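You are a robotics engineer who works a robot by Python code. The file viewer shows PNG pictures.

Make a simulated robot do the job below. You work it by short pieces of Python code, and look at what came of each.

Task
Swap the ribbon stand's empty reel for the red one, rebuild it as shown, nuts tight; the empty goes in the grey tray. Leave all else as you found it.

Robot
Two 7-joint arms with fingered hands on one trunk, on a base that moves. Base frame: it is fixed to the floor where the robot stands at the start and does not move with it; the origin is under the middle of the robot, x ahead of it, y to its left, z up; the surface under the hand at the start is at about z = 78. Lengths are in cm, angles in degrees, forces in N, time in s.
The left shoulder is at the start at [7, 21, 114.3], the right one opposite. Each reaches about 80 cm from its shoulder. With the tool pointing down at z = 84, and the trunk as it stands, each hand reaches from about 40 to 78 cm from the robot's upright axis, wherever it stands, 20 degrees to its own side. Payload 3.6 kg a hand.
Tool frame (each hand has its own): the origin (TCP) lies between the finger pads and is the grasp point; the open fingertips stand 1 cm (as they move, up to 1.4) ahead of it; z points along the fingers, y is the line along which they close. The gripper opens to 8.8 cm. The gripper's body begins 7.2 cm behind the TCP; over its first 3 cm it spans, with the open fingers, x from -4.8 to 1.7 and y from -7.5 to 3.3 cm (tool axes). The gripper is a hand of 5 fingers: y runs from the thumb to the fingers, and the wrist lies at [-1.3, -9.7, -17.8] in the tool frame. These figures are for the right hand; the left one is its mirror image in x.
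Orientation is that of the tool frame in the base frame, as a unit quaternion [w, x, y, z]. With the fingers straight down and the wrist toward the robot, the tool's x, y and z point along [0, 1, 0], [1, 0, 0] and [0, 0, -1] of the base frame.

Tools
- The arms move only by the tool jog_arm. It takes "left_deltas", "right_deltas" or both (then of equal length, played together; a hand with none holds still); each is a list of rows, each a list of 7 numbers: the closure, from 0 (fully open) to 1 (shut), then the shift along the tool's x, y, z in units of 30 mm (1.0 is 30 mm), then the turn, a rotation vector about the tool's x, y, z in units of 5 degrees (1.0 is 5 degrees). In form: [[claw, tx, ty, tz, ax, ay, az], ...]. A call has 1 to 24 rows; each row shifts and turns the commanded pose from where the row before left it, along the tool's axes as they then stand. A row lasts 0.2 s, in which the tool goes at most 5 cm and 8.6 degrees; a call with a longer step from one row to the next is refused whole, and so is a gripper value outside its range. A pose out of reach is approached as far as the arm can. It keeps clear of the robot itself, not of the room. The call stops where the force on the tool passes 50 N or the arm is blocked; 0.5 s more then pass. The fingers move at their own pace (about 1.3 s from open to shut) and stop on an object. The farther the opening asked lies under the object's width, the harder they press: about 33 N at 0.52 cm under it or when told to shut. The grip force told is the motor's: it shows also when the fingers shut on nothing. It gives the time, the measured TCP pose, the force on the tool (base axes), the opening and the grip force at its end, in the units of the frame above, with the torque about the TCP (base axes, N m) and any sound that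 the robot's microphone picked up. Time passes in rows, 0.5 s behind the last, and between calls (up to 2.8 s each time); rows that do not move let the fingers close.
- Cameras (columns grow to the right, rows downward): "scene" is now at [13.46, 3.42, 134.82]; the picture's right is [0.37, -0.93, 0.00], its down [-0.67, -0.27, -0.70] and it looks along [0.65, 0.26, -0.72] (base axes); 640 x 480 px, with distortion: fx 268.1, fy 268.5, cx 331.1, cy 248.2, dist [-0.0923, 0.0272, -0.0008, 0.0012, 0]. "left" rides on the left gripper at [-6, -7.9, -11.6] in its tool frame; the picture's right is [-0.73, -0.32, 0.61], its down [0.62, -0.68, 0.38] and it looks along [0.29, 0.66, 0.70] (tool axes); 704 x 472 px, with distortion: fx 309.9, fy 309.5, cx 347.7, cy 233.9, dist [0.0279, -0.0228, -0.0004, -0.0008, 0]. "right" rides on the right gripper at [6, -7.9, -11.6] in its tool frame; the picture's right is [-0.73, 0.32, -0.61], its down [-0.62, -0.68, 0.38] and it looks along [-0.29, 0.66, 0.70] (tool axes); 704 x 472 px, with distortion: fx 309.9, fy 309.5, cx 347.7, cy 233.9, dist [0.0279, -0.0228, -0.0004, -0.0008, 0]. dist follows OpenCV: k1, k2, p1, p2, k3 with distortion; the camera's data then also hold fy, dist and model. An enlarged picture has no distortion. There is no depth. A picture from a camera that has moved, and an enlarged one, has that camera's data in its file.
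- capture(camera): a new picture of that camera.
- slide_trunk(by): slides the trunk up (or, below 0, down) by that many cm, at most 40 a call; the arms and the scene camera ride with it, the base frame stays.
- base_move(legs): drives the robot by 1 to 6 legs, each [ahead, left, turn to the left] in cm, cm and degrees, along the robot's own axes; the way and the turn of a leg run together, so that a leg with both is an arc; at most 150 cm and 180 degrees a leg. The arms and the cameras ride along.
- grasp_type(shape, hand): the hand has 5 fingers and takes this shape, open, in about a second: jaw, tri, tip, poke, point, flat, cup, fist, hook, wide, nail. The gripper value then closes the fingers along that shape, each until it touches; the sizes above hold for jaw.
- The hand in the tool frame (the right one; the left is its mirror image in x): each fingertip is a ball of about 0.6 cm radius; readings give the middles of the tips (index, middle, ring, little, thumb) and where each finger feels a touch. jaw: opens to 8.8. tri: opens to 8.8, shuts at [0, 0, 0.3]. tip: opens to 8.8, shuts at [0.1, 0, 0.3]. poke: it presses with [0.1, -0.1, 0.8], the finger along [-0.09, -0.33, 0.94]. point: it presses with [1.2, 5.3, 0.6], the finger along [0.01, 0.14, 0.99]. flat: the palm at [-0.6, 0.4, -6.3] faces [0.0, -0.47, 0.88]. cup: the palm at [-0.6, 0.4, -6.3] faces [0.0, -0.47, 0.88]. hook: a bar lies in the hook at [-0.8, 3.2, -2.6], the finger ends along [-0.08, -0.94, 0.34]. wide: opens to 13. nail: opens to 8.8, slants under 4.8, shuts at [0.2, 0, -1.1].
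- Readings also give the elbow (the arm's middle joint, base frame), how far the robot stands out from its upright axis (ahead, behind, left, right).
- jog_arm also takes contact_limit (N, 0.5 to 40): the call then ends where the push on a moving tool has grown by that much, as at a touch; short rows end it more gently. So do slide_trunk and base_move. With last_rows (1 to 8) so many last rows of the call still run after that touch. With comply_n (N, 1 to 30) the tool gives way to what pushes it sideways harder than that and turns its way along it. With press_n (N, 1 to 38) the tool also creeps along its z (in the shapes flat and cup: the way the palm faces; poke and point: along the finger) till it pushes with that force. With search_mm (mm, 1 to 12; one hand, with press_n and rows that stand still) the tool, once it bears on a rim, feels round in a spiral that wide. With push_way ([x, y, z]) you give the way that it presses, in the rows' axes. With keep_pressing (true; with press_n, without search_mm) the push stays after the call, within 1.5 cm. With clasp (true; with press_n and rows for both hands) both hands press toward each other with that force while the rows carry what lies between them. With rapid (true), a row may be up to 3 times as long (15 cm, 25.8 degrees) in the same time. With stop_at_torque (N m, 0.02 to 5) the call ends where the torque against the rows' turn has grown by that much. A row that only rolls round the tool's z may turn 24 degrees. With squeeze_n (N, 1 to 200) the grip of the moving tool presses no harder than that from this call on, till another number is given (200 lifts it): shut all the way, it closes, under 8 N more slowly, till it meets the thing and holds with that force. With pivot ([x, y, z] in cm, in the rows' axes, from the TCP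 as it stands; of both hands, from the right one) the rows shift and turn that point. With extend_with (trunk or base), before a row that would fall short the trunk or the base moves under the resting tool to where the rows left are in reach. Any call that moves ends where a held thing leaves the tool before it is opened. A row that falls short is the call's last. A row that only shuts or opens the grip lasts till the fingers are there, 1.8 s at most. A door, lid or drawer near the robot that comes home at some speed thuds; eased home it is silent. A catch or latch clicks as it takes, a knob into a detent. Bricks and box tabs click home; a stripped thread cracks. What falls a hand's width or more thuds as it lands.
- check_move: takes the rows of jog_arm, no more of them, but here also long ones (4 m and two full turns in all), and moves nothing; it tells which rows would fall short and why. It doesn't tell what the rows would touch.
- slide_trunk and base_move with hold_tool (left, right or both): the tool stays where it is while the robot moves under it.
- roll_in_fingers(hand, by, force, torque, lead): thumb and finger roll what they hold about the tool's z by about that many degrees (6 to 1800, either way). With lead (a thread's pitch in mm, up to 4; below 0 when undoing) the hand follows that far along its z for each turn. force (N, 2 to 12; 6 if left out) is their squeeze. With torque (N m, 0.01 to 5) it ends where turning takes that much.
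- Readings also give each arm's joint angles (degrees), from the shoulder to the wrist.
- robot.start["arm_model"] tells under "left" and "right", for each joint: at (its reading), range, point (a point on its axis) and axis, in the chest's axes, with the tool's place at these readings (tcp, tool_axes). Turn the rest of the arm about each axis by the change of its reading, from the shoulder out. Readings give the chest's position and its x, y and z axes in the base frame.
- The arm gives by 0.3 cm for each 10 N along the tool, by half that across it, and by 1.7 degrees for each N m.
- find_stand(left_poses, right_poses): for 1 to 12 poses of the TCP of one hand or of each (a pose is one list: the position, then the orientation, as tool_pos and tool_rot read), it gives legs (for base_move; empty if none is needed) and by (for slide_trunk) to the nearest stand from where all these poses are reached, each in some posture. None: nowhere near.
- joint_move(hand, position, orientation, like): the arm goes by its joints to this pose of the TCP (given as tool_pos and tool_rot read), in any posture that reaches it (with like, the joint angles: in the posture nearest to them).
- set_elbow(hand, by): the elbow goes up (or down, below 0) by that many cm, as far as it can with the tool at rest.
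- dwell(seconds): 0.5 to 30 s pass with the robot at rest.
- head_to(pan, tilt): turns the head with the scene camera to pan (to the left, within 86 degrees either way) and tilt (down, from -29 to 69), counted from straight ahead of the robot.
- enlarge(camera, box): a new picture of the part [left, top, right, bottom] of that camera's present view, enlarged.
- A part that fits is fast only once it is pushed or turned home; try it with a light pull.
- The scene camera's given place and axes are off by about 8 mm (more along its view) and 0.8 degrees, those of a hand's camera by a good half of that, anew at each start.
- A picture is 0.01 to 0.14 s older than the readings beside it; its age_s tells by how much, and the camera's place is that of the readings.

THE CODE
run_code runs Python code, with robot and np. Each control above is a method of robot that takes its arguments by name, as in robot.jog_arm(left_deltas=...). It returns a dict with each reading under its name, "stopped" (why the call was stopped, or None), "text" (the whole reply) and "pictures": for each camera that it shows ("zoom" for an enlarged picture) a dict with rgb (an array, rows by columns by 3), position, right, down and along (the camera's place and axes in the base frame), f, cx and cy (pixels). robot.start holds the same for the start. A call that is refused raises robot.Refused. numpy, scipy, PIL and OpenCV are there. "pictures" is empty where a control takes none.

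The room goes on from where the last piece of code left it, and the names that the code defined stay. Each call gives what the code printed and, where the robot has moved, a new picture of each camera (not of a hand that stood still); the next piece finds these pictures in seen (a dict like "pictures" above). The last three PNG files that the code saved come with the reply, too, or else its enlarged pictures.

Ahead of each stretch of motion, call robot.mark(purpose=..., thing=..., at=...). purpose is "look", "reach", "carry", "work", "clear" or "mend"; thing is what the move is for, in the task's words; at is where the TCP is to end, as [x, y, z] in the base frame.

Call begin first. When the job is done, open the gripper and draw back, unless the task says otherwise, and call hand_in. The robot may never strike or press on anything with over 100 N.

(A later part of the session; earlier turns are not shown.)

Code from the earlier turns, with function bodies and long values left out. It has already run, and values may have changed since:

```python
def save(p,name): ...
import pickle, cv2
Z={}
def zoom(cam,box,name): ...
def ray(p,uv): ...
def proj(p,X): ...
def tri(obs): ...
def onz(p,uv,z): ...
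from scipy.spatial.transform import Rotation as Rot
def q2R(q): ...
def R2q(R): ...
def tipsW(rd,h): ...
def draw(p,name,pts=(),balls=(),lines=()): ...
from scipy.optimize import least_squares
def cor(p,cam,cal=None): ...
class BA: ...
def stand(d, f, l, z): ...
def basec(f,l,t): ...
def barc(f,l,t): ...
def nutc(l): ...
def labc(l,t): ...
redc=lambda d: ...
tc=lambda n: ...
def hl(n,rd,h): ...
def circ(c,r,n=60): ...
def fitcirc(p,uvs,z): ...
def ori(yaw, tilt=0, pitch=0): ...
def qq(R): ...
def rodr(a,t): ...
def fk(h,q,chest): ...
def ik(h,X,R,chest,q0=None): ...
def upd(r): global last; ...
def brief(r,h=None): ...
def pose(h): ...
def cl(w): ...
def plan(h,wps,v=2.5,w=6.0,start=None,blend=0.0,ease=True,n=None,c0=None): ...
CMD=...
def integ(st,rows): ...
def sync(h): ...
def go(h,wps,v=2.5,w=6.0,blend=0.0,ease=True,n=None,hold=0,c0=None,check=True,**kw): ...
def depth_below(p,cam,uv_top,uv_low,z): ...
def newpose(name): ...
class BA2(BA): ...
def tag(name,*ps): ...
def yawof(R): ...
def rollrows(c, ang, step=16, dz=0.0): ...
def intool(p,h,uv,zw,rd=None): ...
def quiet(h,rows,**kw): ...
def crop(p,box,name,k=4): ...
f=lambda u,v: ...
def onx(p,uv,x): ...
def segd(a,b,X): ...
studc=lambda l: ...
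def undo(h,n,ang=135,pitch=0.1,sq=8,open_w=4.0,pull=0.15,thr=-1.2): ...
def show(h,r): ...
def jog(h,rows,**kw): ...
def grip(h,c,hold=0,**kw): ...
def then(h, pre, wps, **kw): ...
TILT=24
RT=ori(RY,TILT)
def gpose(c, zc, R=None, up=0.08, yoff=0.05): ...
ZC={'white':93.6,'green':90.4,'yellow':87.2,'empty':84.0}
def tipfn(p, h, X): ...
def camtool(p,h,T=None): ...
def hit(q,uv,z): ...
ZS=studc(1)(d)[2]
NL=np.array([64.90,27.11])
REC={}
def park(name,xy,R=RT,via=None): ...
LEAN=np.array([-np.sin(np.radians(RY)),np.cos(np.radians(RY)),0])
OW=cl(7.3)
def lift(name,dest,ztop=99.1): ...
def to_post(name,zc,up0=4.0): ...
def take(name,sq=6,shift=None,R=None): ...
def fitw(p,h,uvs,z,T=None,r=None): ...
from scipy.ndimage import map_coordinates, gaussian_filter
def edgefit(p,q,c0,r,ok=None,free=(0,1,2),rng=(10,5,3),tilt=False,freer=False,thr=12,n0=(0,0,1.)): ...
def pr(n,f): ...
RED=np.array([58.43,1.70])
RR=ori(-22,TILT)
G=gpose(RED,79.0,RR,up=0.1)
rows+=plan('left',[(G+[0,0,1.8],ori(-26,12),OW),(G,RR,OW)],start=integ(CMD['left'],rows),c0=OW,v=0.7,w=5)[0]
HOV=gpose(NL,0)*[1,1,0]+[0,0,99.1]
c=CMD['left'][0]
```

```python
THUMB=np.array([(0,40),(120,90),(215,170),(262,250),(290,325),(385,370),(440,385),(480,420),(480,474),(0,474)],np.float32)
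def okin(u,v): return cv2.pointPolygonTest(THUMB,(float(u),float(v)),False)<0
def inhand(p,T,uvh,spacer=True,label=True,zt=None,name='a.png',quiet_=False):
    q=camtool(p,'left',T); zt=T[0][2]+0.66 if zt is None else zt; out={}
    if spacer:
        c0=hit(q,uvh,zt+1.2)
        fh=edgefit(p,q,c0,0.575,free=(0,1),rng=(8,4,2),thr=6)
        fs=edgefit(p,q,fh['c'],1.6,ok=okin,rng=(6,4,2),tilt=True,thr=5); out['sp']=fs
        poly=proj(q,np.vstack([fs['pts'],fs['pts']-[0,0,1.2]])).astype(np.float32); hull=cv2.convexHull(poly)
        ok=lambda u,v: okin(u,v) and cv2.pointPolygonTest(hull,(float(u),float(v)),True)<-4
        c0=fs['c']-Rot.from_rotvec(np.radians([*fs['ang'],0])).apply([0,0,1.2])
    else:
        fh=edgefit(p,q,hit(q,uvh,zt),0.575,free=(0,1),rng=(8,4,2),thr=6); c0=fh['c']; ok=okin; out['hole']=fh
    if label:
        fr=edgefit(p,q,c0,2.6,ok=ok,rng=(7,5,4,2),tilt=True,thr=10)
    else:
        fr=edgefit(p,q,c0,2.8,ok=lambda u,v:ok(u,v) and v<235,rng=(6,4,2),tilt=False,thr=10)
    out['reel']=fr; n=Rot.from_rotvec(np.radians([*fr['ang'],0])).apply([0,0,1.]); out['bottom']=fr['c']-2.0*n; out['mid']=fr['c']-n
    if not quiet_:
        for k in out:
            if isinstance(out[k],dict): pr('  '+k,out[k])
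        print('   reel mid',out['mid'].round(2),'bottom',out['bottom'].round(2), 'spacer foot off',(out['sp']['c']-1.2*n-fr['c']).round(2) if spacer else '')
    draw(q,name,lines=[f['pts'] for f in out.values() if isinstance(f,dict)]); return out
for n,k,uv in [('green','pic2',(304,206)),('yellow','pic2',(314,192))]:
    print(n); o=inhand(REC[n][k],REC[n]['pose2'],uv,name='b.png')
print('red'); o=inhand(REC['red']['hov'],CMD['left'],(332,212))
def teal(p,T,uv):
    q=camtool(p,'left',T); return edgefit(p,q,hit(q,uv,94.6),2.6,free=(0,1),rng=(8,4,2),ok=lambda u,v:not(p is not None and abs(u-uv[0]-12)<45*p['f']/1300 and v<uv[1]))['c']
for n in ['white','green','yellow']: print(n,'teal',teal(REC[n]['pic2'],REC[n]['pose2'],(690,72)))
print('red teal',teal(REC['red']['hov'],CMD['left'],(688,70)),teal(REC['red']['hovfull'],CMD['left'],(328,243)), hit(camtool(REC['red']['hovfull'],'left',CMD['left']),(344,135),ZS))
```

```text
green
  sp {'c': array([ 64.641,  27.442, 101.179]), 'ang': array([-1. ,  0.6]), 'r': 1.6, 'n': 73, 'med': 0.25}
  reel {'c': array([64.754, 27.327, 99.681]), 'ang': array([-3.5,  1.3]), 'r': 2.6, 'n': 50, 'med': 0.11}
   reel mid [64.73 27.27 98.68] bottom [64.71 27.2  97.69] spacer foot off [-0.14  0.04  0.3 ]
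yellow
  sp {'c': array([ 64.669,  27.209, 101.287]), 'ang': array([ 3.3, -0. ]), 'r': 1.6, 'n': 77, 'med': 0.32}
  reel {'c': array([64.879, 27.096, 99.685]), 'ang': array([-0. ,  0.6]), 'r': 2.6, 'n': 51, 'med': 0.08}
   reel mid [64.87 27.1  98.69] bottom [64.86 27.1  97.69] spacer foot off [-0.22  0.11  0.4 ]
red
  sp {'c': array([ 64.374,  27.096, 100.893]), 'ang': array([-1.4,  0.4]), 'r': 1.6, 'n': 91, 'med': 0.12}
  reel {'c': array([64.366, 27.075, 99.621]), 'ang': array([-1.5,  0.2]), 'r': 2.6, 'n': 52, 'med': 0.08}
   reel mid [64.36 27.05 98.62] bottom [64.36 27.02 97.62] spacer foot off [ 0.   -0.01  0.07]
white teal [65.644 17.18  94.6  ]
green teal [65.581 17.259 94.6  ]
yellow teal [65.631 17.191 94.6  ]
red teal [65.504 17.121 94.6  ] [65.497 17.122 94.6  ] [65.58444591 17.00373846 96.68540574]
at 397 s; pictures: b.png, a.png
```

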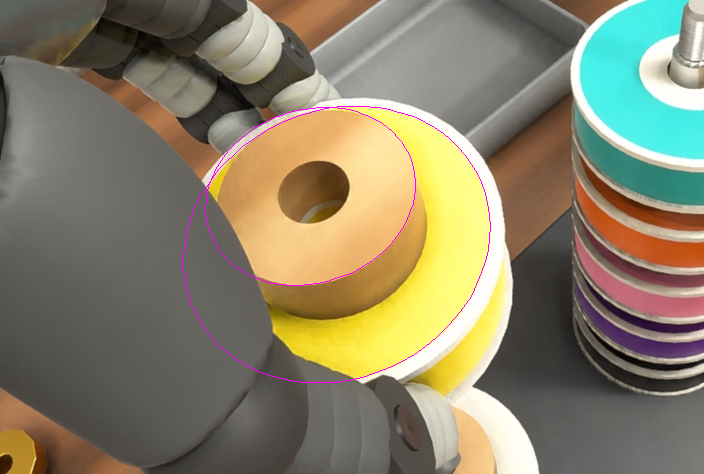

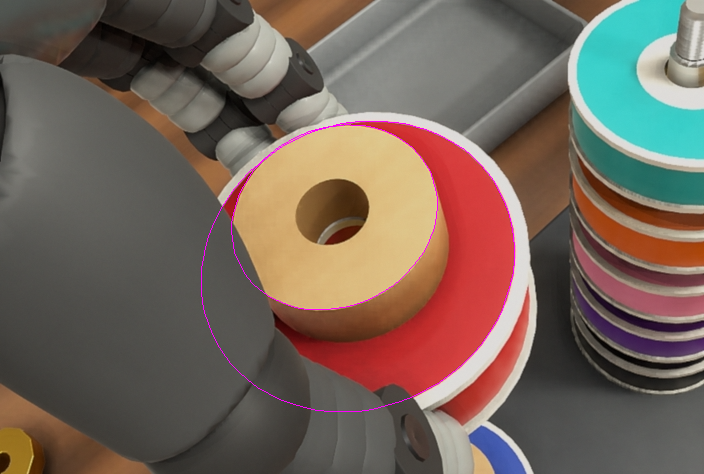

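```python
def postfit(p,q,xy,zs,r=0.5,free=0,rng=(8,4,2)):
    im=gaussian_filter(p['rgb'].astype(float),(0.8,0.8,0)); xy=np.array(xy,float)
    def pts(xy):
        v=xy-q['position'][:2]; v/=np.linalg.norm(v); n=np.array([-v[1],v[0]])
        return np.array([[*(xy+s*r*n),z] for s in(-1,1) for z in zs])
    for R_ in rng:
        P=pts(xy); uv=proj(q,P); tg=proj(q,P+[0,0,0.05])-uv; nr=np.stack([tg[:,1],-tg[:,0]],1); nr/=np.linalg.norm(nr,axis=1)[:,None]
        s=np.arange(-R_-1,R_+1.01,0.5); E=[]
        for i in range(len(uv)):
            L=uv[i]+np.outer(s,nr[i]); val=np.stack([map_coordinates(im[...,k],[L[:,1],L[:,0]],order=1,mode='nearest') for k in range(3)],1)
            g=np.linalg.norm(val[4:]-val[:-4],axis=1); E.append(uv[i]+nr[i]*s[int(np.argmax(g))+2])
        E=np.array(E); e=np.eye(2)[free]
        o=least_squares(lambda x:((proj(q,pts(xy+x[0]*e))-E)*nr).sum(1),[0.],loss='cauchy',f_scale=0.7); xy=xy+o.x[0]*e
    P=pts(xy); return xy.round(3),[P[:len(zs)],P[len(zs):]],np.median(np.abs(o.fun)).round(2)
def sidecheck(p,ctop,zs,name='c.png',label=True):
    q=cor(p,'right'); xy,L,m=postfit(p,q,NL,zs)
    cs=np.array(ctop)+[0,0,1.2]
    hull=cv2.convexHull(proj(q,np.vstack([circ(cs,1.6),circ(ctop,1.6)])).astype(np.float32))
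    f=edgefit(p,q,ctop,2.6 if label else 2.8,ok=lambda u,v:cv2.pointPolygonTest(hull,(float(u),float(v)),True)<-6,free=(0,2),rng=(5,4,3,2),thr=15)
    draw(q,name,lines=L+[f['pts']]); print('side: post',xy,m,'reel top',f['c'],f['n'],f['med'],'dx to go',round(xy[0]-f['c'][0],2)); return xy,f
xy,f=sidecheck(Z['c'],o['reel']['c']-[0,0,0.1],np.linspace(88,94.8,30))
```

```text
side: post [64.81 27.11] 0.36 reel top [64.323 27.075 99.652] 73 0.28 dx to go 0.49
at 397 s; pictures: c.png
```

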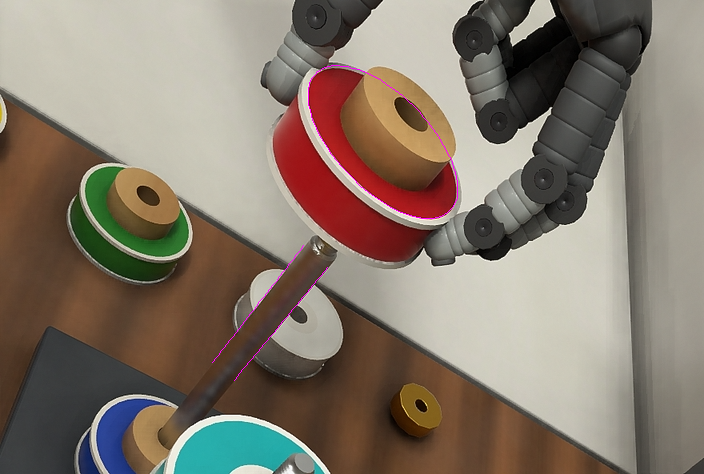

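```python
c=CMD['left'][0]+[0.47,0.06,0]
r=go('left',[(c+[0,0,-0.3],None,1),([c[0],c[1],93.6],None,1)],v=0.3,ease=False,contact_limit=3)
zoom('left',[270,190,470,370],'b'); zoom('right',[250,60,380,210],'c')
```

```text
t 401.2 left pos [65.41 27.22 93.63] yaw,pitch,tilt -15.0 0.2 23.8 F [0.0, 0.2, -0.7] T [0.0, 0.01, 0.02] w 5.13 gf 5.8 q [91.1, 54.9, -100.1, 109.2, 75.4, -39.3, 53.9] elb [39.28, 59.49, 114.17] chest z 114.39
    left_fingertips: [[-0.75, 2.52, 0.36], [0.64, 2.51, 0.34], [2.05, -0.4, -5.5], [3.09, -0.39, -6.07], [-0.03, -3.62, 0.32]]
    left_touch: [[-0.74, 2.05, 0.34], [0.51, 2.03, 0.43], -, -, [-0.11, -3.16, 0.25]]
    cmd [65.45 27.27 93.6 ] meas-cmd [-0.04 -0.05  0.03] [ 0.2  0.2 -0. ]
at 401 s; pictures: scene, left, b.png, c.png
```

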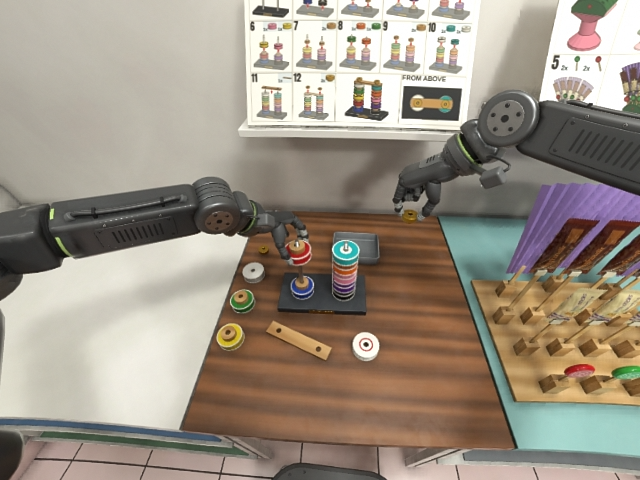

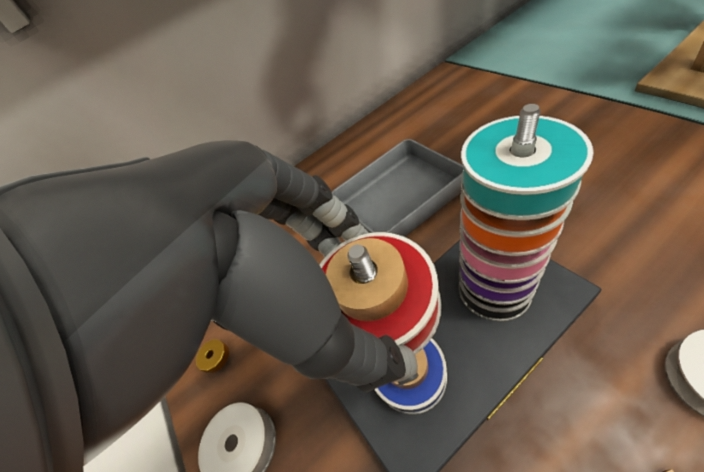

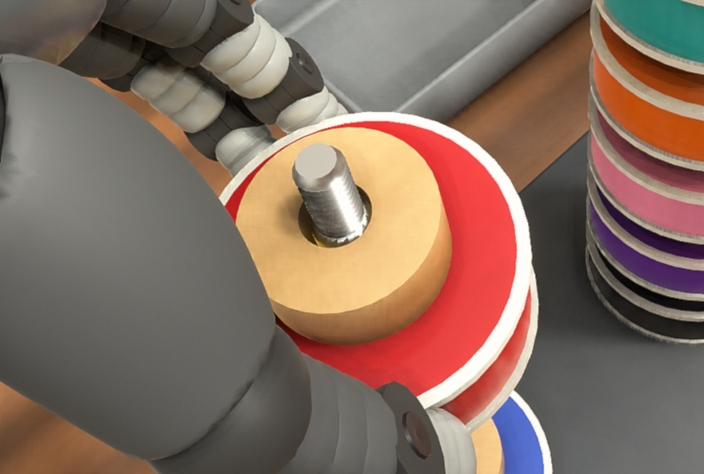

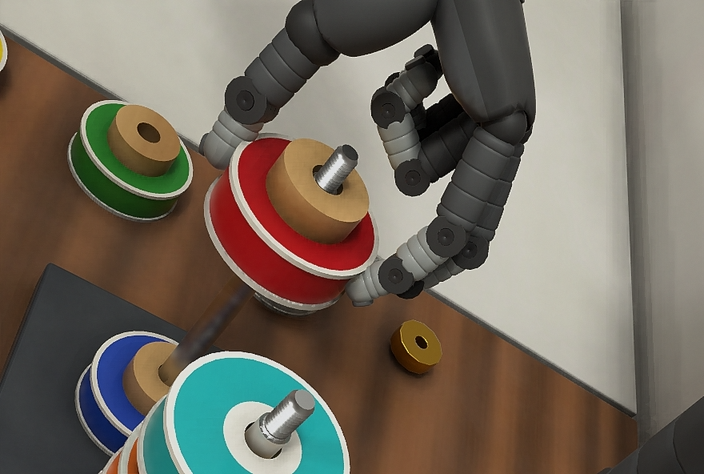

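```python
def seat(zend):
    c=CMD['left'][0]; n=int(np.ceil((c[2]-zend-0.6)/0.55))
    rows=plan('left',[([c[0],c[1],zend+0.6],None,1)],start=CMD['left'],n=n,ease=False)[0] if n>0 else []
    rows+=plan('left',[([c[0],c[1],zend-0.35],None,1)],start=integ(CMD['left'],rows),n=5,ease=False)[0]
    r=jog('left',rows,contact_limit=3)
    zoom('left',[270,190,470,370],'b'); return r
r=seat(84.45)
```

```text
t 406.4 left pos [65.6  27.43 84.29] yaw,pitch,tilt -15.0 0.2 23.8 F [-0.2, -1.6, 1.8] T [-0.01, -0.01, 0.02] w 4.99 gf 5.8 q [80.7, 51.9, -103.3, 103.6, 64.2, -29.9, 57.2] elb [39.42, 58.46, 110.28] chest z 114.04
    left_fingertips: [[-0.75, 2.52, 0.36], [0.64, 2.51, 0.34], [2.05, -0.4, -5.5], [3.09, -0.39, -6.07], [-0.03, -3.62, 0.32]]
    left_touch: [[-0.67, 2.05, 0.32], [0.66, 2.08, 0.38], -, -, [-0.1, -3.22, 0.29]]
   STOPPED: stopped in row 21 (left hand): the force on the tool changed by as much as was asked; the commanded pose now l
    cmd [65.45 27.27 84.29] meas-cmd [0.15 0.16 0.  ] [ 0.2  0.2 -0. ]
at 406 s; pictures: scene, left, b.png
```

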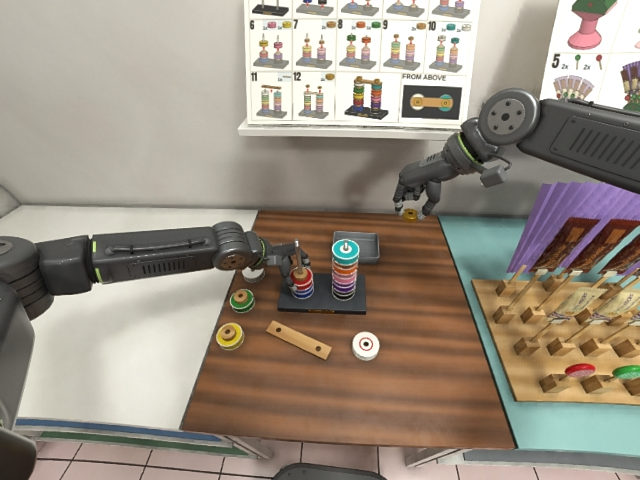

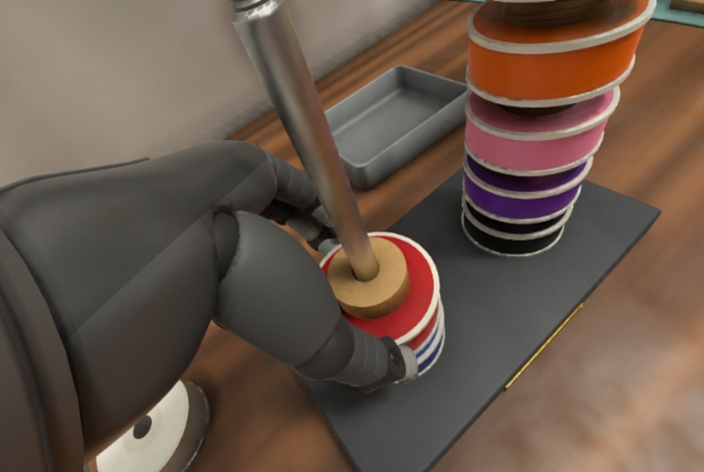

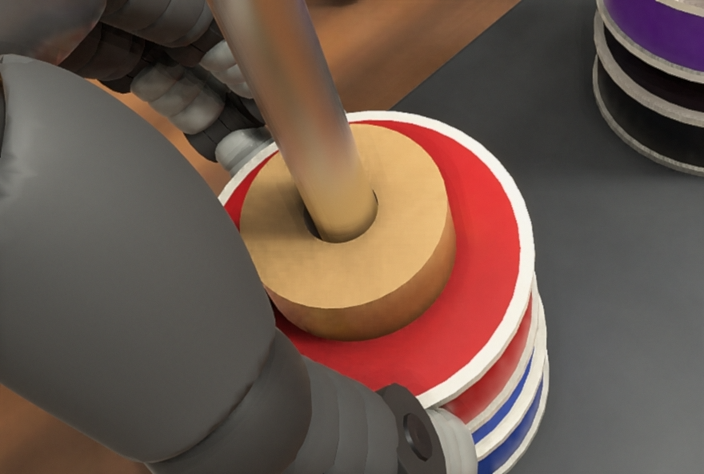

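```python
PW=cl(6.8)
def fetch(name,prev,back=0.0,dxy=(0,0)):
    c=CMD['left'][0]; Pk=REC[name]['park'][0]*[1,1,0]+[dxy[0],dxy[1],79.45]
    robot.mark(purpose='clear',thing=prev+' reel',at=list(c+6*LEAN+[0,0,2]))
    c2=c-back*RT[:,1]
    r=then('left',cl(7.6),[(c2+2*LEAN+[0,0,0.8],RT,cl(7.6)),(c2+6*LEAN+[0,0,2.2],RT,cl(7.6))],v=[1.0,2.0],ease=False)
    robot.mark(purpose='reach',thing=name+' reel',at=list(Pk))
    r=go('left',[(Pk+[0,0,6],RT,PW),(Pk+[0,0,2],RT,PW),(Pk,RT,PW)],v=[2.6,1.6,0.9],blend=0.9)
    zoom('left',[270,190,470,370],'b'); return r
r=fetch('yellow','red',back=0.4)
```

```text
t 409.1 left pos [66.56 33.37 86.51] yaw,pitch,tilt -15.1 0.2 24.0 F [-0.5, -0.2, -0.6] T [0.01, -0.02, 0.01] w 7.58 gf 0.2 q [83.8, 58.7, -103.2, 100.8, 82.7, -29.5, 36.8] elb [37.06, 61.15, 111.63] chest z 114.04
    left_fingertips: [[-0.62, 4.4, 0.4], [0.7, 4.38, 0.35], [2.12, -0.59, -4.61], [2.93, -0.65, -5.23], [-0.04, -4.52, 0.16]]
    cmd [66.61 33.17 86.49] meas-cmd [-0.05  0.2   0.02] [ 0.1  0.2 -0.1]
t 412.0 left pos [51.16 41.34 79.39] yaw,pitch,tilt -15.0 0.3 23.9 F [0.2, -0.9, -0.6] T [-0.01, 0.02, 0.01] w 6.98 gf 0.0 q [70.6, 84.4, -108.8, 120.2, 68.2, -15.9, 34.5] elb [23.63, 66.28, 111.2] chest z 114.13
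    left_fingertips: [[-0.63, 4.01, 0.29], [0.69, 4.05, 0.41], [2.12, -0.59, -4.61], [3.06, -0.59, -5.26], [0.0, -4.01, 0.3]]
    cmd [51.08 41.1  79.45] meas-cmd [ 0.08  0.24 -0.06] [ 0.2  0.3 -0. ]
at 412 s; pictures: scene, left, b.png
```

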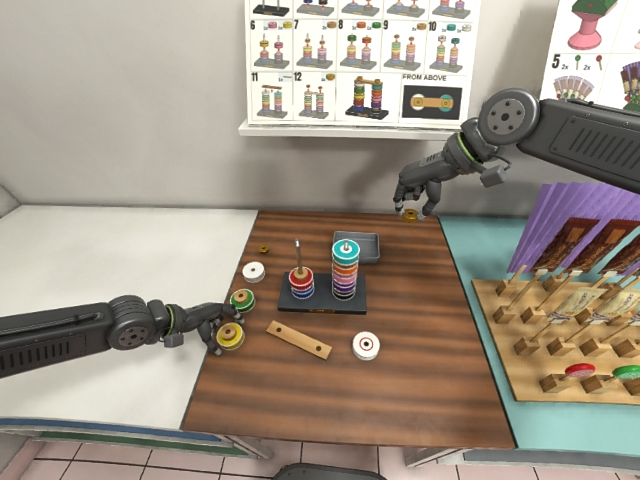

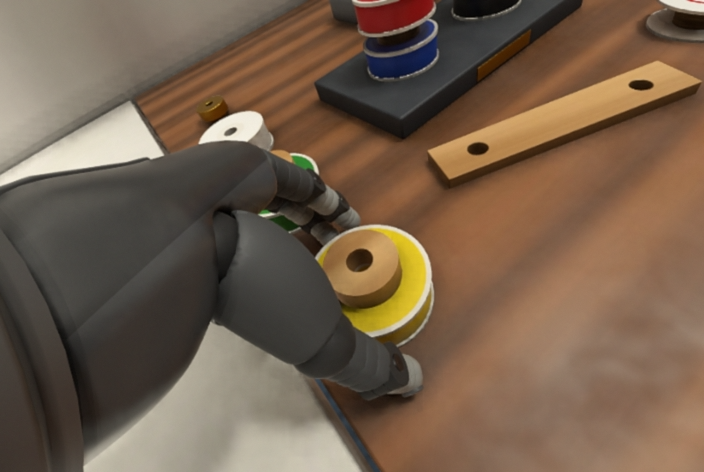

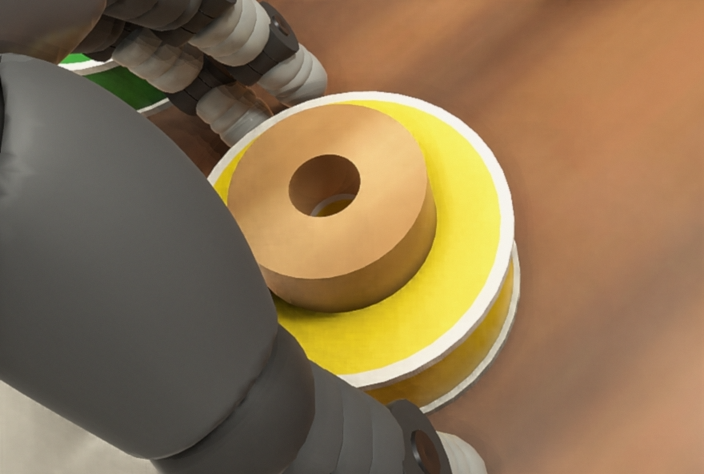

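```python
def inhand(p,T,uvh,spacer=True,label=True,zt=None,name='a.png'):
    q=camtool(p,'left',T); zt=T[0][2]+0.58 if zt is None else zt; out={}
    if spacer:
        c0=hit(q,uvh,zt+1.2); fh=edgefit(p,q,c0,0.575,free=(0,1),rng=(8,4,2),thr=6); out['sphole']=fh
        hull=cv2.convexHull(proj(q,np.vstack([circ(fh['c'],1.6),circ(fh['c']-[0,0,1.2],1.6)])).astype(np.float32))
        ok=lambda u,v: okin(u,v) and cv2.pointPolygonTest(hull,(float(u),float(v)),True)<-4
        c0=fh['c']-[0,0,1.2]
    else:
        fh=edgefit(p,q,hit(q,uvh,zt),0.575,free=(0,1),rng=(8,4,2),thr=6); c0=fh['c']; ok=okin; out['hole']=fh
    if label: fr=edgefit(p,q,c0,2.6,ok=ok,rng=(6,5,4,2),tilt=True,thr=10)
    else: fr=edgefit(p,q,c0,2.8,ok=lambda u,v:ok(u,v) and v<235,free=(0,1),rng=(6,4,2),thr=10)
    out['reel']=fr; n=Rot.from_rotvec(np.radians([*fr['ang'],0])).apply([0,0,1.]); out['bottom']=fr['c']-2.0*n; out['mid']=fr['c']-n
    pr('  reel',fr); s=''
    if spacer:
        uv=proj(q,fh['c'])[0]; sc=hit(q,uv,fr['c'][2]+1.2); s='spacer off %s'%(sc-1.2*n-fr['c']).round(2)
    print('   mid',out['mid'].round(2),'bottom',out['bottom'].round(2),s)
    draw(q,name,lines=[f['pts'] for f in out.values() if isinstance(f,dict)]); return out
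def pick(name,shift):
    rows,_=plan('left',[(CMD['left'][0]+shift,None,cl(6.3))],start=CMD['left'],n=1)
    return jog('left',rows+[[cl(5.8),0,0,0,0,0,0],[cl(5.4),0,0,0,0,0,0],[1,0,0,0,0,0,0],[1,0,0,0,0,0,0]],squeeze_n=6)
def hover(name):
    c=CMD['left'][0]; robot.mark(purpose='carry',thing=name+' reel',at=list(gpose(NL,ZC[name])))
    m=HOV+(c-HOV)*[0.45,0.45,0]+[0,0,1.0]
    r=go('left',[(c+[0,0,5],RT,1),(c+(HOV-c)*[0.15,0.15,0.7],RT,1),(m,RT,1),(HOV+[0,0,0.7],RT,1),(HOV,RT,1)],v=[1.6,2.1,2.1,1.7,0.7],blend=1.0)
    REC[name]['hov']=zoom('left',[270,190,470,370],'b'); REC[name]['side']=zoom('right',[250,40,380,190],'c'); return r
CMD['left']=(CMD['left'][0]+[0.05,0.18,0],CMD['left'][1])
r=pick('yellow',np.array([0.03,-0.18,0]))
r=hover('yellow')
```

```text
t 414.6 left pos [51.33 41.11 79.43] yaw,pitch,tilt -15.0 0.2 23.8 F [-0.5, 0.1, 0.2] T [0.01, -0.03, -0.01] w 4.96 gf 6.2 q [70.4, 84.0, -108.5, 120.2, 66.9, -16.2, 36.0] elb [24.12, 66.18, 111.09] chest z 114.13
    left_mean force: [0.09, 0.28, 0.2]
    left_fingertips: [[-0.67, 3.2, 0.44], [0.82, 3.15, 0.3], [2.12, -0.64, -5.13], [3.18, -0.62, -5.74], [0.03, -3.16, 0.3]]
    left_touch: [[-0.58, 2.8, 0.24], [0.66, 2.71, 0.42], -, -, [-0.15, -2.6, 0.3]]
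    cmd [51.16 41.1  79.45] meas-cmd [ 0.17  0.01 -0.02] [ 0.2  0.2 -0. ]
t 419.2 left pos [64.92 26.99 99.15] yaw,pitch,tilt -15.2 -0.2 24.1 F [0.0, 0.1, -0.2] T [0.0, -0.03, -0.01] w 5.06 gf 5.8 q [95.8, 56.0, -95.7, 111.3, 81.4, -45.7, 52.8] elb [38.33, 59.77, 115.67] chest z 114.09
    left_fingertips: [[-0.79, 3.1, 0.43], [0.82, 3.15, 0.3], [2.14, -0.36, -5.44], [3.13, -0.55, -5.83], [0.03, -3.16, 0.3]]
    left_touch: [[-0.71, 2.77, 0.29], [0.59, 2.58, 0.32], -, -, [-0.1, -2.63, 0.32]]
    cmd [64.98 27.21 99.1 ] meas-cmd [-0.06 -0.22  0.05] [-0.1 -0.1 -0.2]
at 419 s; pictures: scene, left, b.png, c.png
```

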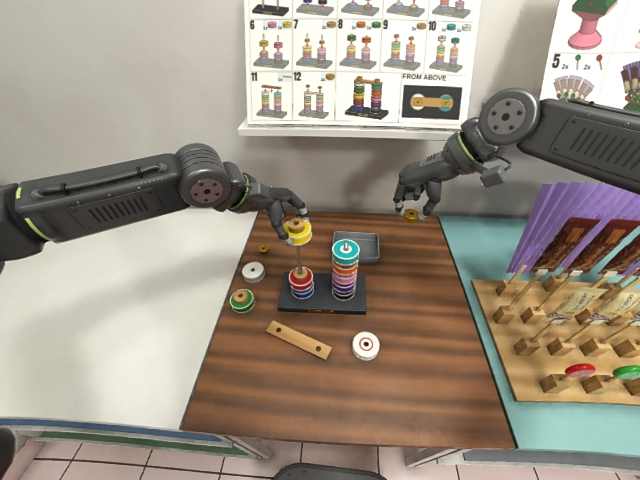

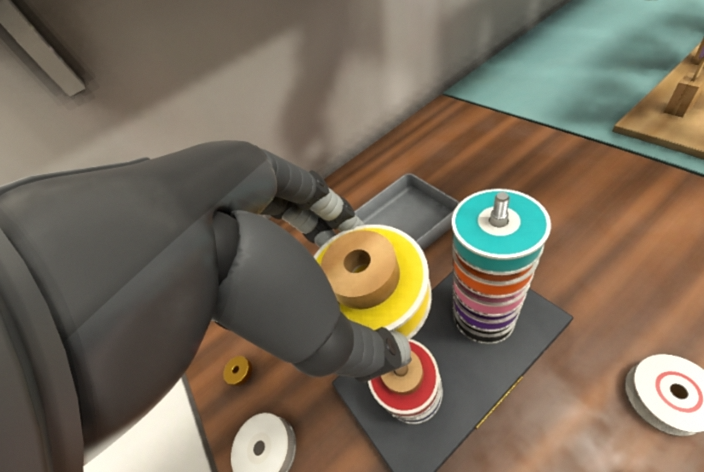

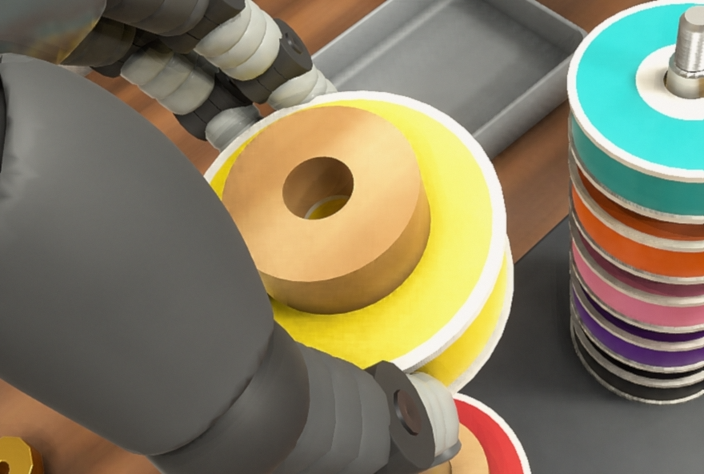

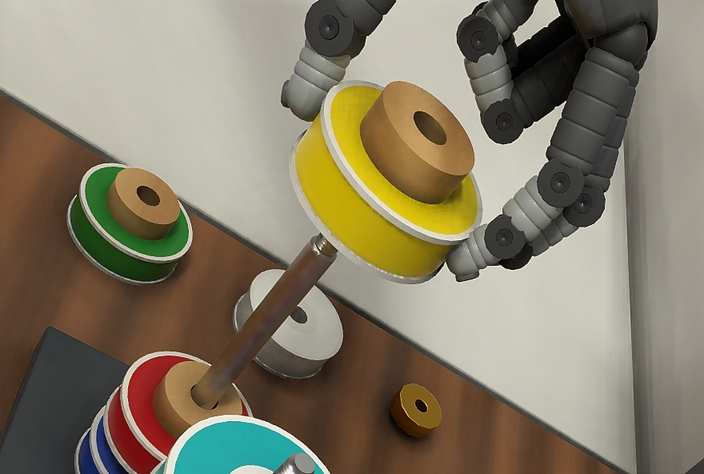

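```python
def teal3(p,T,uv):
    q=camtool(p,'left',T); f=edgefit(p,q,hit(q,uv,94.6),2.6,free=(0,1),rng=(8,4),ok=lambda u,v:not(abs(u-uv[0]-12)<45*p['f']/1300 and v<uv[1]))
    return edgefit(p,q,f['c'],2.6,rng=(4,2),ok=lambda u,v:not(abs(u-uv[0]-12)<45*p['f']/1300 and v<uv[1]))['c']
TREF=teal3(REC['red']['hovfull'],(HOV,RT),(328,243)); print('red ref teal',TREF,'post in that frame',np.array([64.36,27.02])+[0.47,0.06])
POST_T=np.array([64.83,27.08])-TREF[:2]
def align(name,uvh,**kw):
    o=inhand(REC[name]['hov'],CMD['left'],uvh,**kw)
    pt=zoom('left',[440,160,570,270],'t'); q=camtool(pt,'left',CMD['left']); t=teal3(pt,CMD['left'],tuple(proj(q,TREF)[0]+[0,8]))
    post=t[:2]+POST_T; dl=post-o['bottom'][:2]; print('teal',t,'left camera says move',dl.round(2))
    ctop=o['reel']['c']+np.r_[NL-post,TREF[2]-t[2]]
    xy,f=sidecheck(REC[name]['side'],ctop,np.linspace(91.5 if name!='white' else 93.5,94.8,24),label=kw.get('label',True))
    return o,dl,xy[0]-f['c'][0]+(o['reel']['c'][0]-o['bottom'][0])
o,dl,dx=align('yellow',(318,188)); print(dl,dx)
```

```text
red ref teal [65.48  17.149 94.642] post in that frame [64.83 27.08]
  reel {'c': array([65.011, 26.948, 99.578]), 'ang': array([-0.9, -0.5]), 'r': 2.6, 'n': 60, 'med': 0.13}
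   mid [65.02 26.93 98.58] bottom [65.03 26.92 97.58] spacer off [-0.04  0.02  0.  ]
teal [65.348 17.331 94.692] left camera says move [-0.33  0.35]
side: post [64.83 27.11] 0.14 reel top [65.087 26.796 99.47 ] 47 0.51 dx to go -0.26
[-0.33045235  0.34541424] -0.2744523532731904
at 419 s; pictures: a.png, t.png, c.png
```

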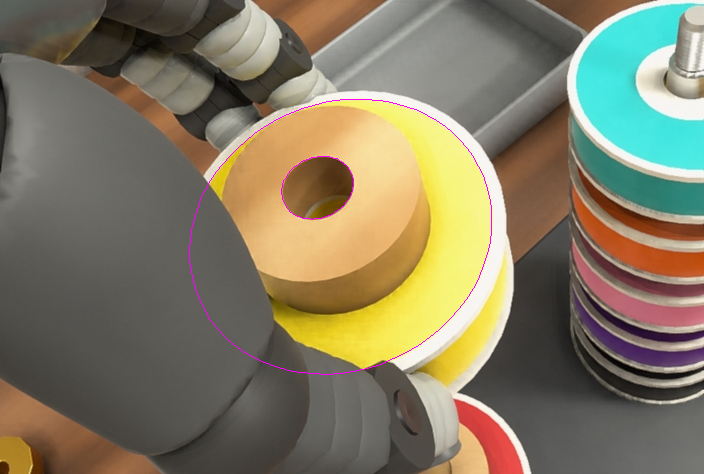

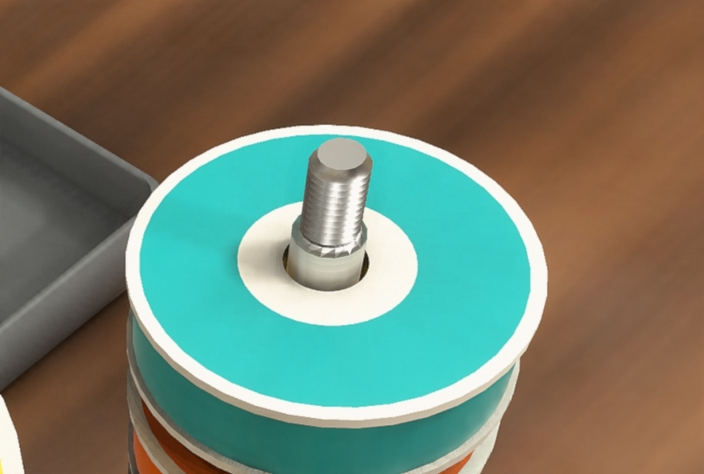

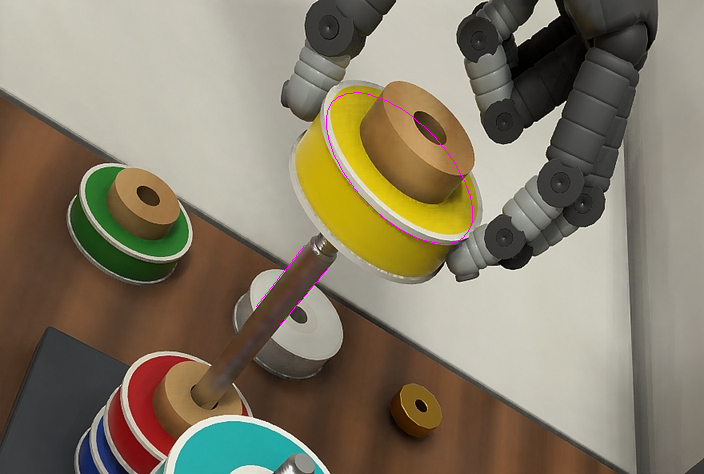

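```python
def thread_on(dxy,z1=93.6):
    c=CMD['left'][0]+[dxy[0],dxy[1],0]
    r=go('left',[(c+[0,0,-0.25],None,1),([c[0],c[1],z1],None,1)],v=0.3,ease=False,contact_limit=3)
    zoom('left',[270,190,470,370],'a'); return r
r=thread_on((-0.27,0.31))
```

```text
t 423.9 left pos [64.63 27.58 93.95] yaw,pitch,tilt -15.2 -0.2 24.1 F [0.9, -0.9, -0.7] T [0.01, -0.01, 0.04] w 4.98 gf 5.5 q [89.5, 56.7, -97.4, 111.4, 74.5, -40.7, 54.3] elb [38.06, 60.08, 113.71] chest z 114.09
    left_fingertips: [[-0.65, 3.17, 0.4], [0.69, 3.2, 0.37], [2.14, -0.36, -5.44], [3.13, -0.55, -5.83], [0.05, -3.01, 0.28]]
    left_touch: [[-0.55, 2.82, 0.36], [0.5, 2.78, 0.38], -, -, [-0.03, -2.63, 0.34]]
   STOPPED: stopped in row 20 (left hand): the force on the tool changed by as much as was asked; the commanded pose now l
    cmd [64.71 27.52 93.94] meas-cmd [-0.08  0.06  0.01] [-0.1 -0.1 -0.2]
at 424 s; pictures: scene, left, a.png
```

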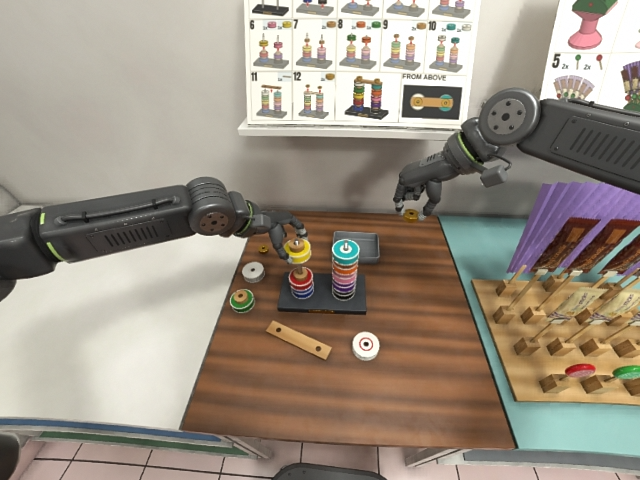

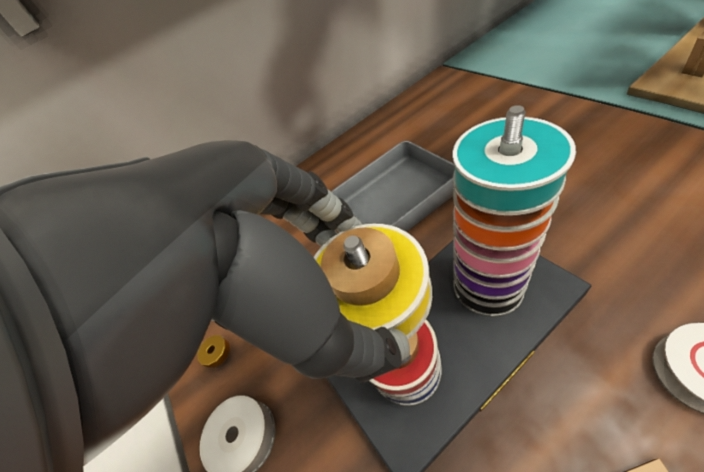

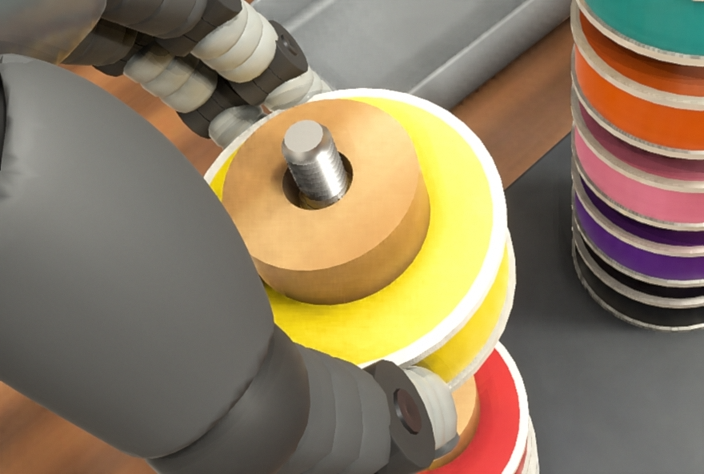

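```python
def seat(zend,dxy=(0,0),lim=3.5):
    c=CMD['left'][0]+[dxy[0],dxy[1],0]; n=int(np.ceil((c[2]-zend-0.6)/0.55))
    rows=plan('left',[([c[0],c[1],zend+0.6],None,1)],start=CMD['left'],n=n,ease=False)[0] if n>0 else []
    rows+=plan('left',[([c[0],c[1],zend-0.45],None,1)],start=integ(CMD['left'],rows),n=5,ease=False)[0]
    r=jog('left',rows,contact_limit=lim)
    zoom('left',[270,190,470,370],'b'); return r
r=seat(87.65,dxy=(0.06,-0.08))
```

```text
t 427.9 left pos [64.85 27.45 87.64] yaw,pitch,tilt -15.2 -0.2 24.1 F [-0.6, -0.6, 1.4] T [-0.04, -0.01, -0.01] w 4.9 gf 6.1 q [81.2, 54.7, -98.7, 107.8, 66.1, -34.4, 56.2] elb [38.73, 59.47, 110.74] chest z 114.08
    left_fingertips: [[-0.73, 3.08, 0.41], [0.74, 3.09, 0.3], [2.14, -0.36, -5.44], [3.13, -0.55, -5.83], [-0.02, -3.08, 0.2]]
    left_touch: [[-0.63, 2.69, 0.31], [0.59, 2.71, 0.38], -, -, [-0.02, -2.56, 0.28]]
   STOPPED: stopped in row 16 (left hand): the force on the tool changed by as much as was asked; the commanded pose now l
    cmd [64.77 27.44 87.64] meas-cmd [ 0.08  0.01 -0.  ] [-0.1 -0.1 -0.2]
at 428 s; pictures: scene, left, b.png
```

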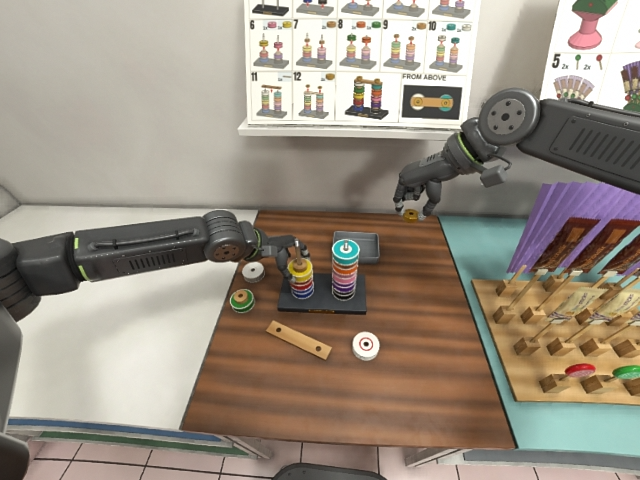

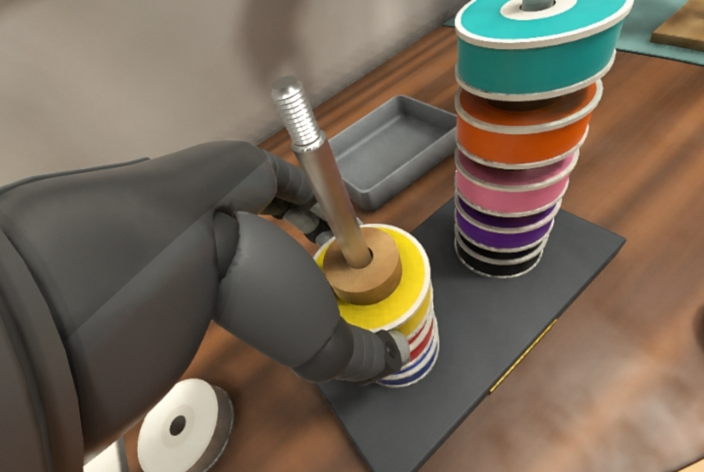

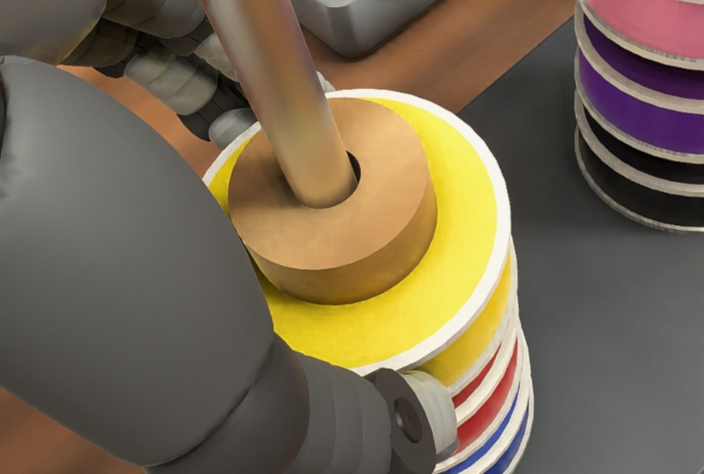

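```python
PW=cl(6.7)
r=fetch('green','yellow',dxy=(-0.12,0.05))
q=camtool(Z['b'],'left',CMD['left'])
```

```text
t 430.7 left pos [66.6  33.13 89.62] yaw,pitch,tilt -15.2 -0.2 24.3 F [-0.1, 0.5, 0.7] T [0.0, 0.01, 0.02] w 7.53 gf 0.0 q [83.3, 60.4, -97.3, 102.9, 83.6, -34.5, 36.5] elb [36.66, 61.48, 111.63] chest z 114.09
    left_fingertips: [[-0.72, 4.41, 0.29], [0.73, 4.37, 0.24], [2.09, -0.64, -4.65], [3.04, -0.61, -5.24], [-0.02, -4.48, 0.14]]
    cmd [66.32 33.23 89.84] meas-cmd [ 0.28 -0.1  -0.22] [-0.3 -0.1 -0.2]
t 433.5 left pos [60.49 41.13 79.28] yaw,pitch,tilt -15.1 -0.3 24.1 F [-0.2, 0.4, 0.9] T [-0.01, -0.01, 0.02] w 6.64 gf 0.0 q [73.1, 71.2, -104.6, 102.6, 93.4, -19.2, 14.8] elb [30.75, 64.29, 109.62] chest z 113.84
    left_fingertips: [[-0.68, 3.87, 0.33], [0.68, 3.91, 0.32], [2.09, -0.64, -4.65], [3.04, -0.61, -5.24], [-0.01, -4.07, 0.21]]
    left_touch: [-, [1.09, 3.99, 1.01], -, -, -]
    cmd [60.46 41.15 79.45] meas-cmd [ 0.03 -0.02 -0.17] [-0.2 -0.3 -0.1]
at 434 s; pictures: scene, left, b.png
```

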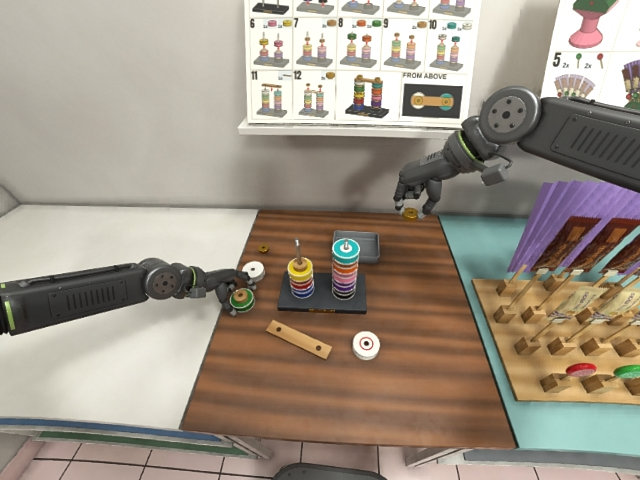

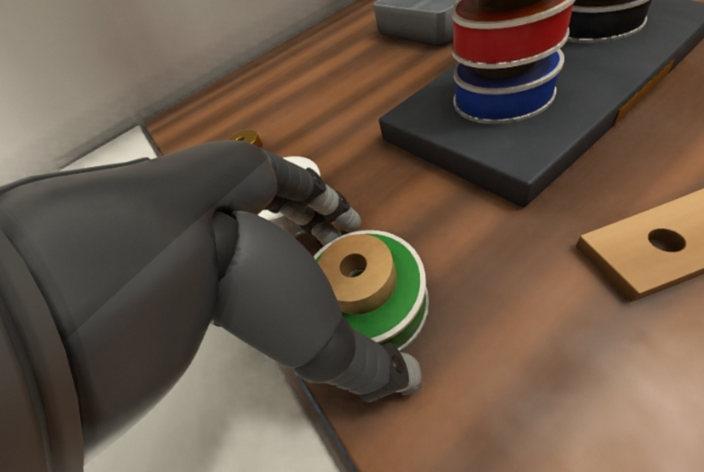

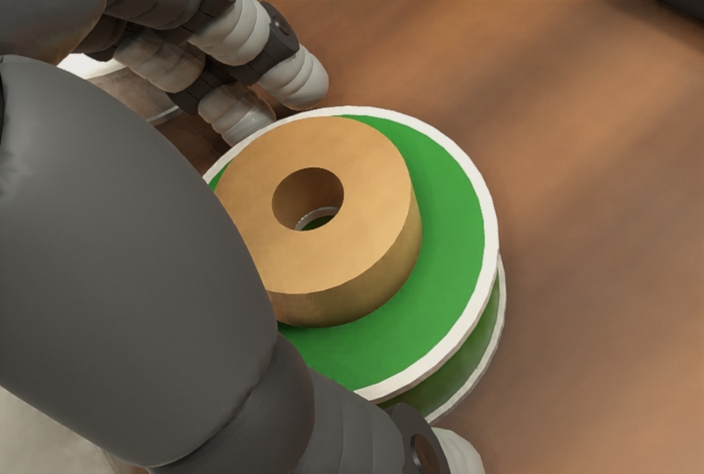

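```python
CMD['left']=(CMD['left'][0]+[0.05,0,-0.15],CMD['left'][1])
r=pick('green',np.array([0.0,0,0.15]))
r=hover('green')
```

```text
t 435.3 left pos [60.38 41.23 79.43] yaw,pitch,tilt -15.2 -0.2 24.1 F [0.9, -0.4, 0.5] T [0.0, -0.02, -0.01] w 5.01 gf 5.8 q [73.2, 71.3, -104.5, 102.7, 93.4, -19.4, 14.8] elb [30.75, 64.29, 109.62] chest z 113.84
    left_mean force: [0.22, -0.18, -0.14]
    left_fingertips: [[-0.66, 3.1, 0.39], [0.7, 3.19, 0.36], [2.0, -0.63, -5.24], [2.96, -0.68, -5.7], [0.09, -2.96, 0.39]]
    left_touch: [[-0.62, 2.68, 0.34], [0.59, 2.79, 0.37], -, -, [0.15, -2.58, 0.22]]
    cmd [60.51 41.15 79.45] meas-cmd [-0.13  0.08 -0.02] [-0.1 -0.1 -0.2]
t 439.5 left pos [65.18 27.23 99.17] yaw,pitch,tilt -15.1 0.0 24.1 F [-0.3, 0.0, 0.8] T [-0.02, -0.02, 0.0] w 4.93 gf 6.0 q [94.6, 56.3, -93.6, 111.0, 81.8, -47.0, 52.0] elb [38.08, 60.07, 114.97] chest z 113.82
    left_fingertips: [[-0.66, 3.1, 0.39], [0.7, 3.19, 0.36], [2.07, -0.39, -5.5], [3.04, -0.54, -5.89], [0.09, -2.96, 0.39]]
    left_touch: [[-0.62, 2.78, 0.28], [0.63, 2.79, 0.35], -, -, [0.07, -2.53, 0.21]]
    cmd [64.98 27.21 99.1 ] meas-cmd [0.2  0.02 0.07] [-0.1  0.  -0.1]
at 440 s; pictures: scene, left, b.png, c.png
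```

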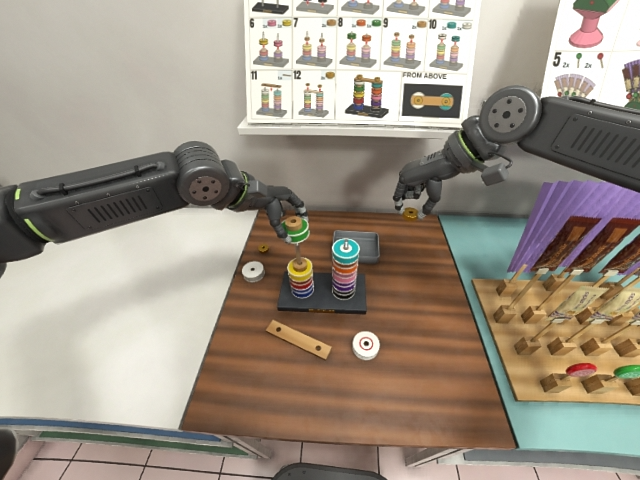

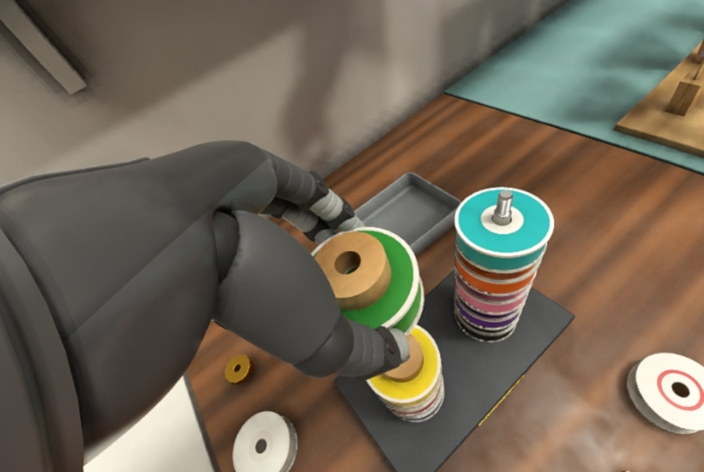

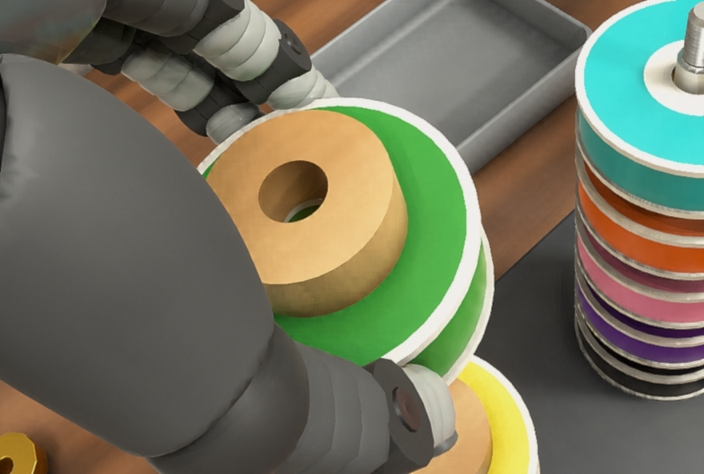

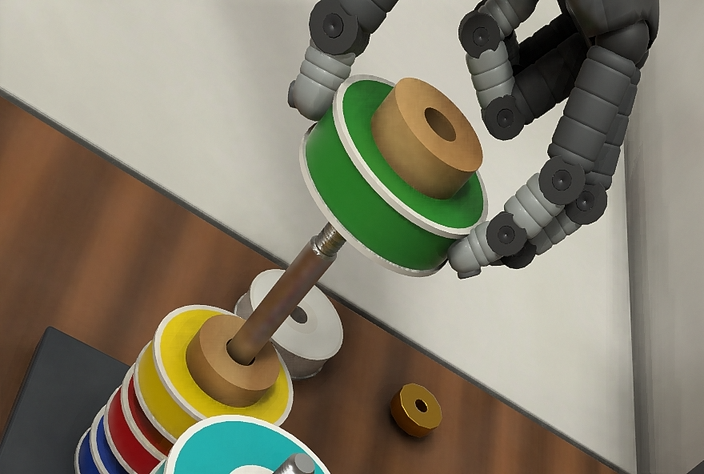

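```python
o,dl,dx=align('green',(293,191)); print(dl,dx)
```

```text
reel {'c': array([65.17 , 27.331, 99.624]), 'ang': array([-1.8,  1.4]), 'r': 2.6, 'n': 51, 'med': 0.09}
   mid [65.15 27.3  98.62] bottom [65.12 27.27 97.63] spacer off [-0.04 -0.04  0.  ]
teal [65.354 17.3   94.725] left camera says move [-0.42 -0.04]
side: post [64.823 27.11 ] 0.14 reel top [65.262 27.21  99.604] 52 0.47 dx to go -0.44
[-0.41714368 -0.03718473] -0.39014368148242795
at 440 s; pictures: a.png, t.png, c.png
```

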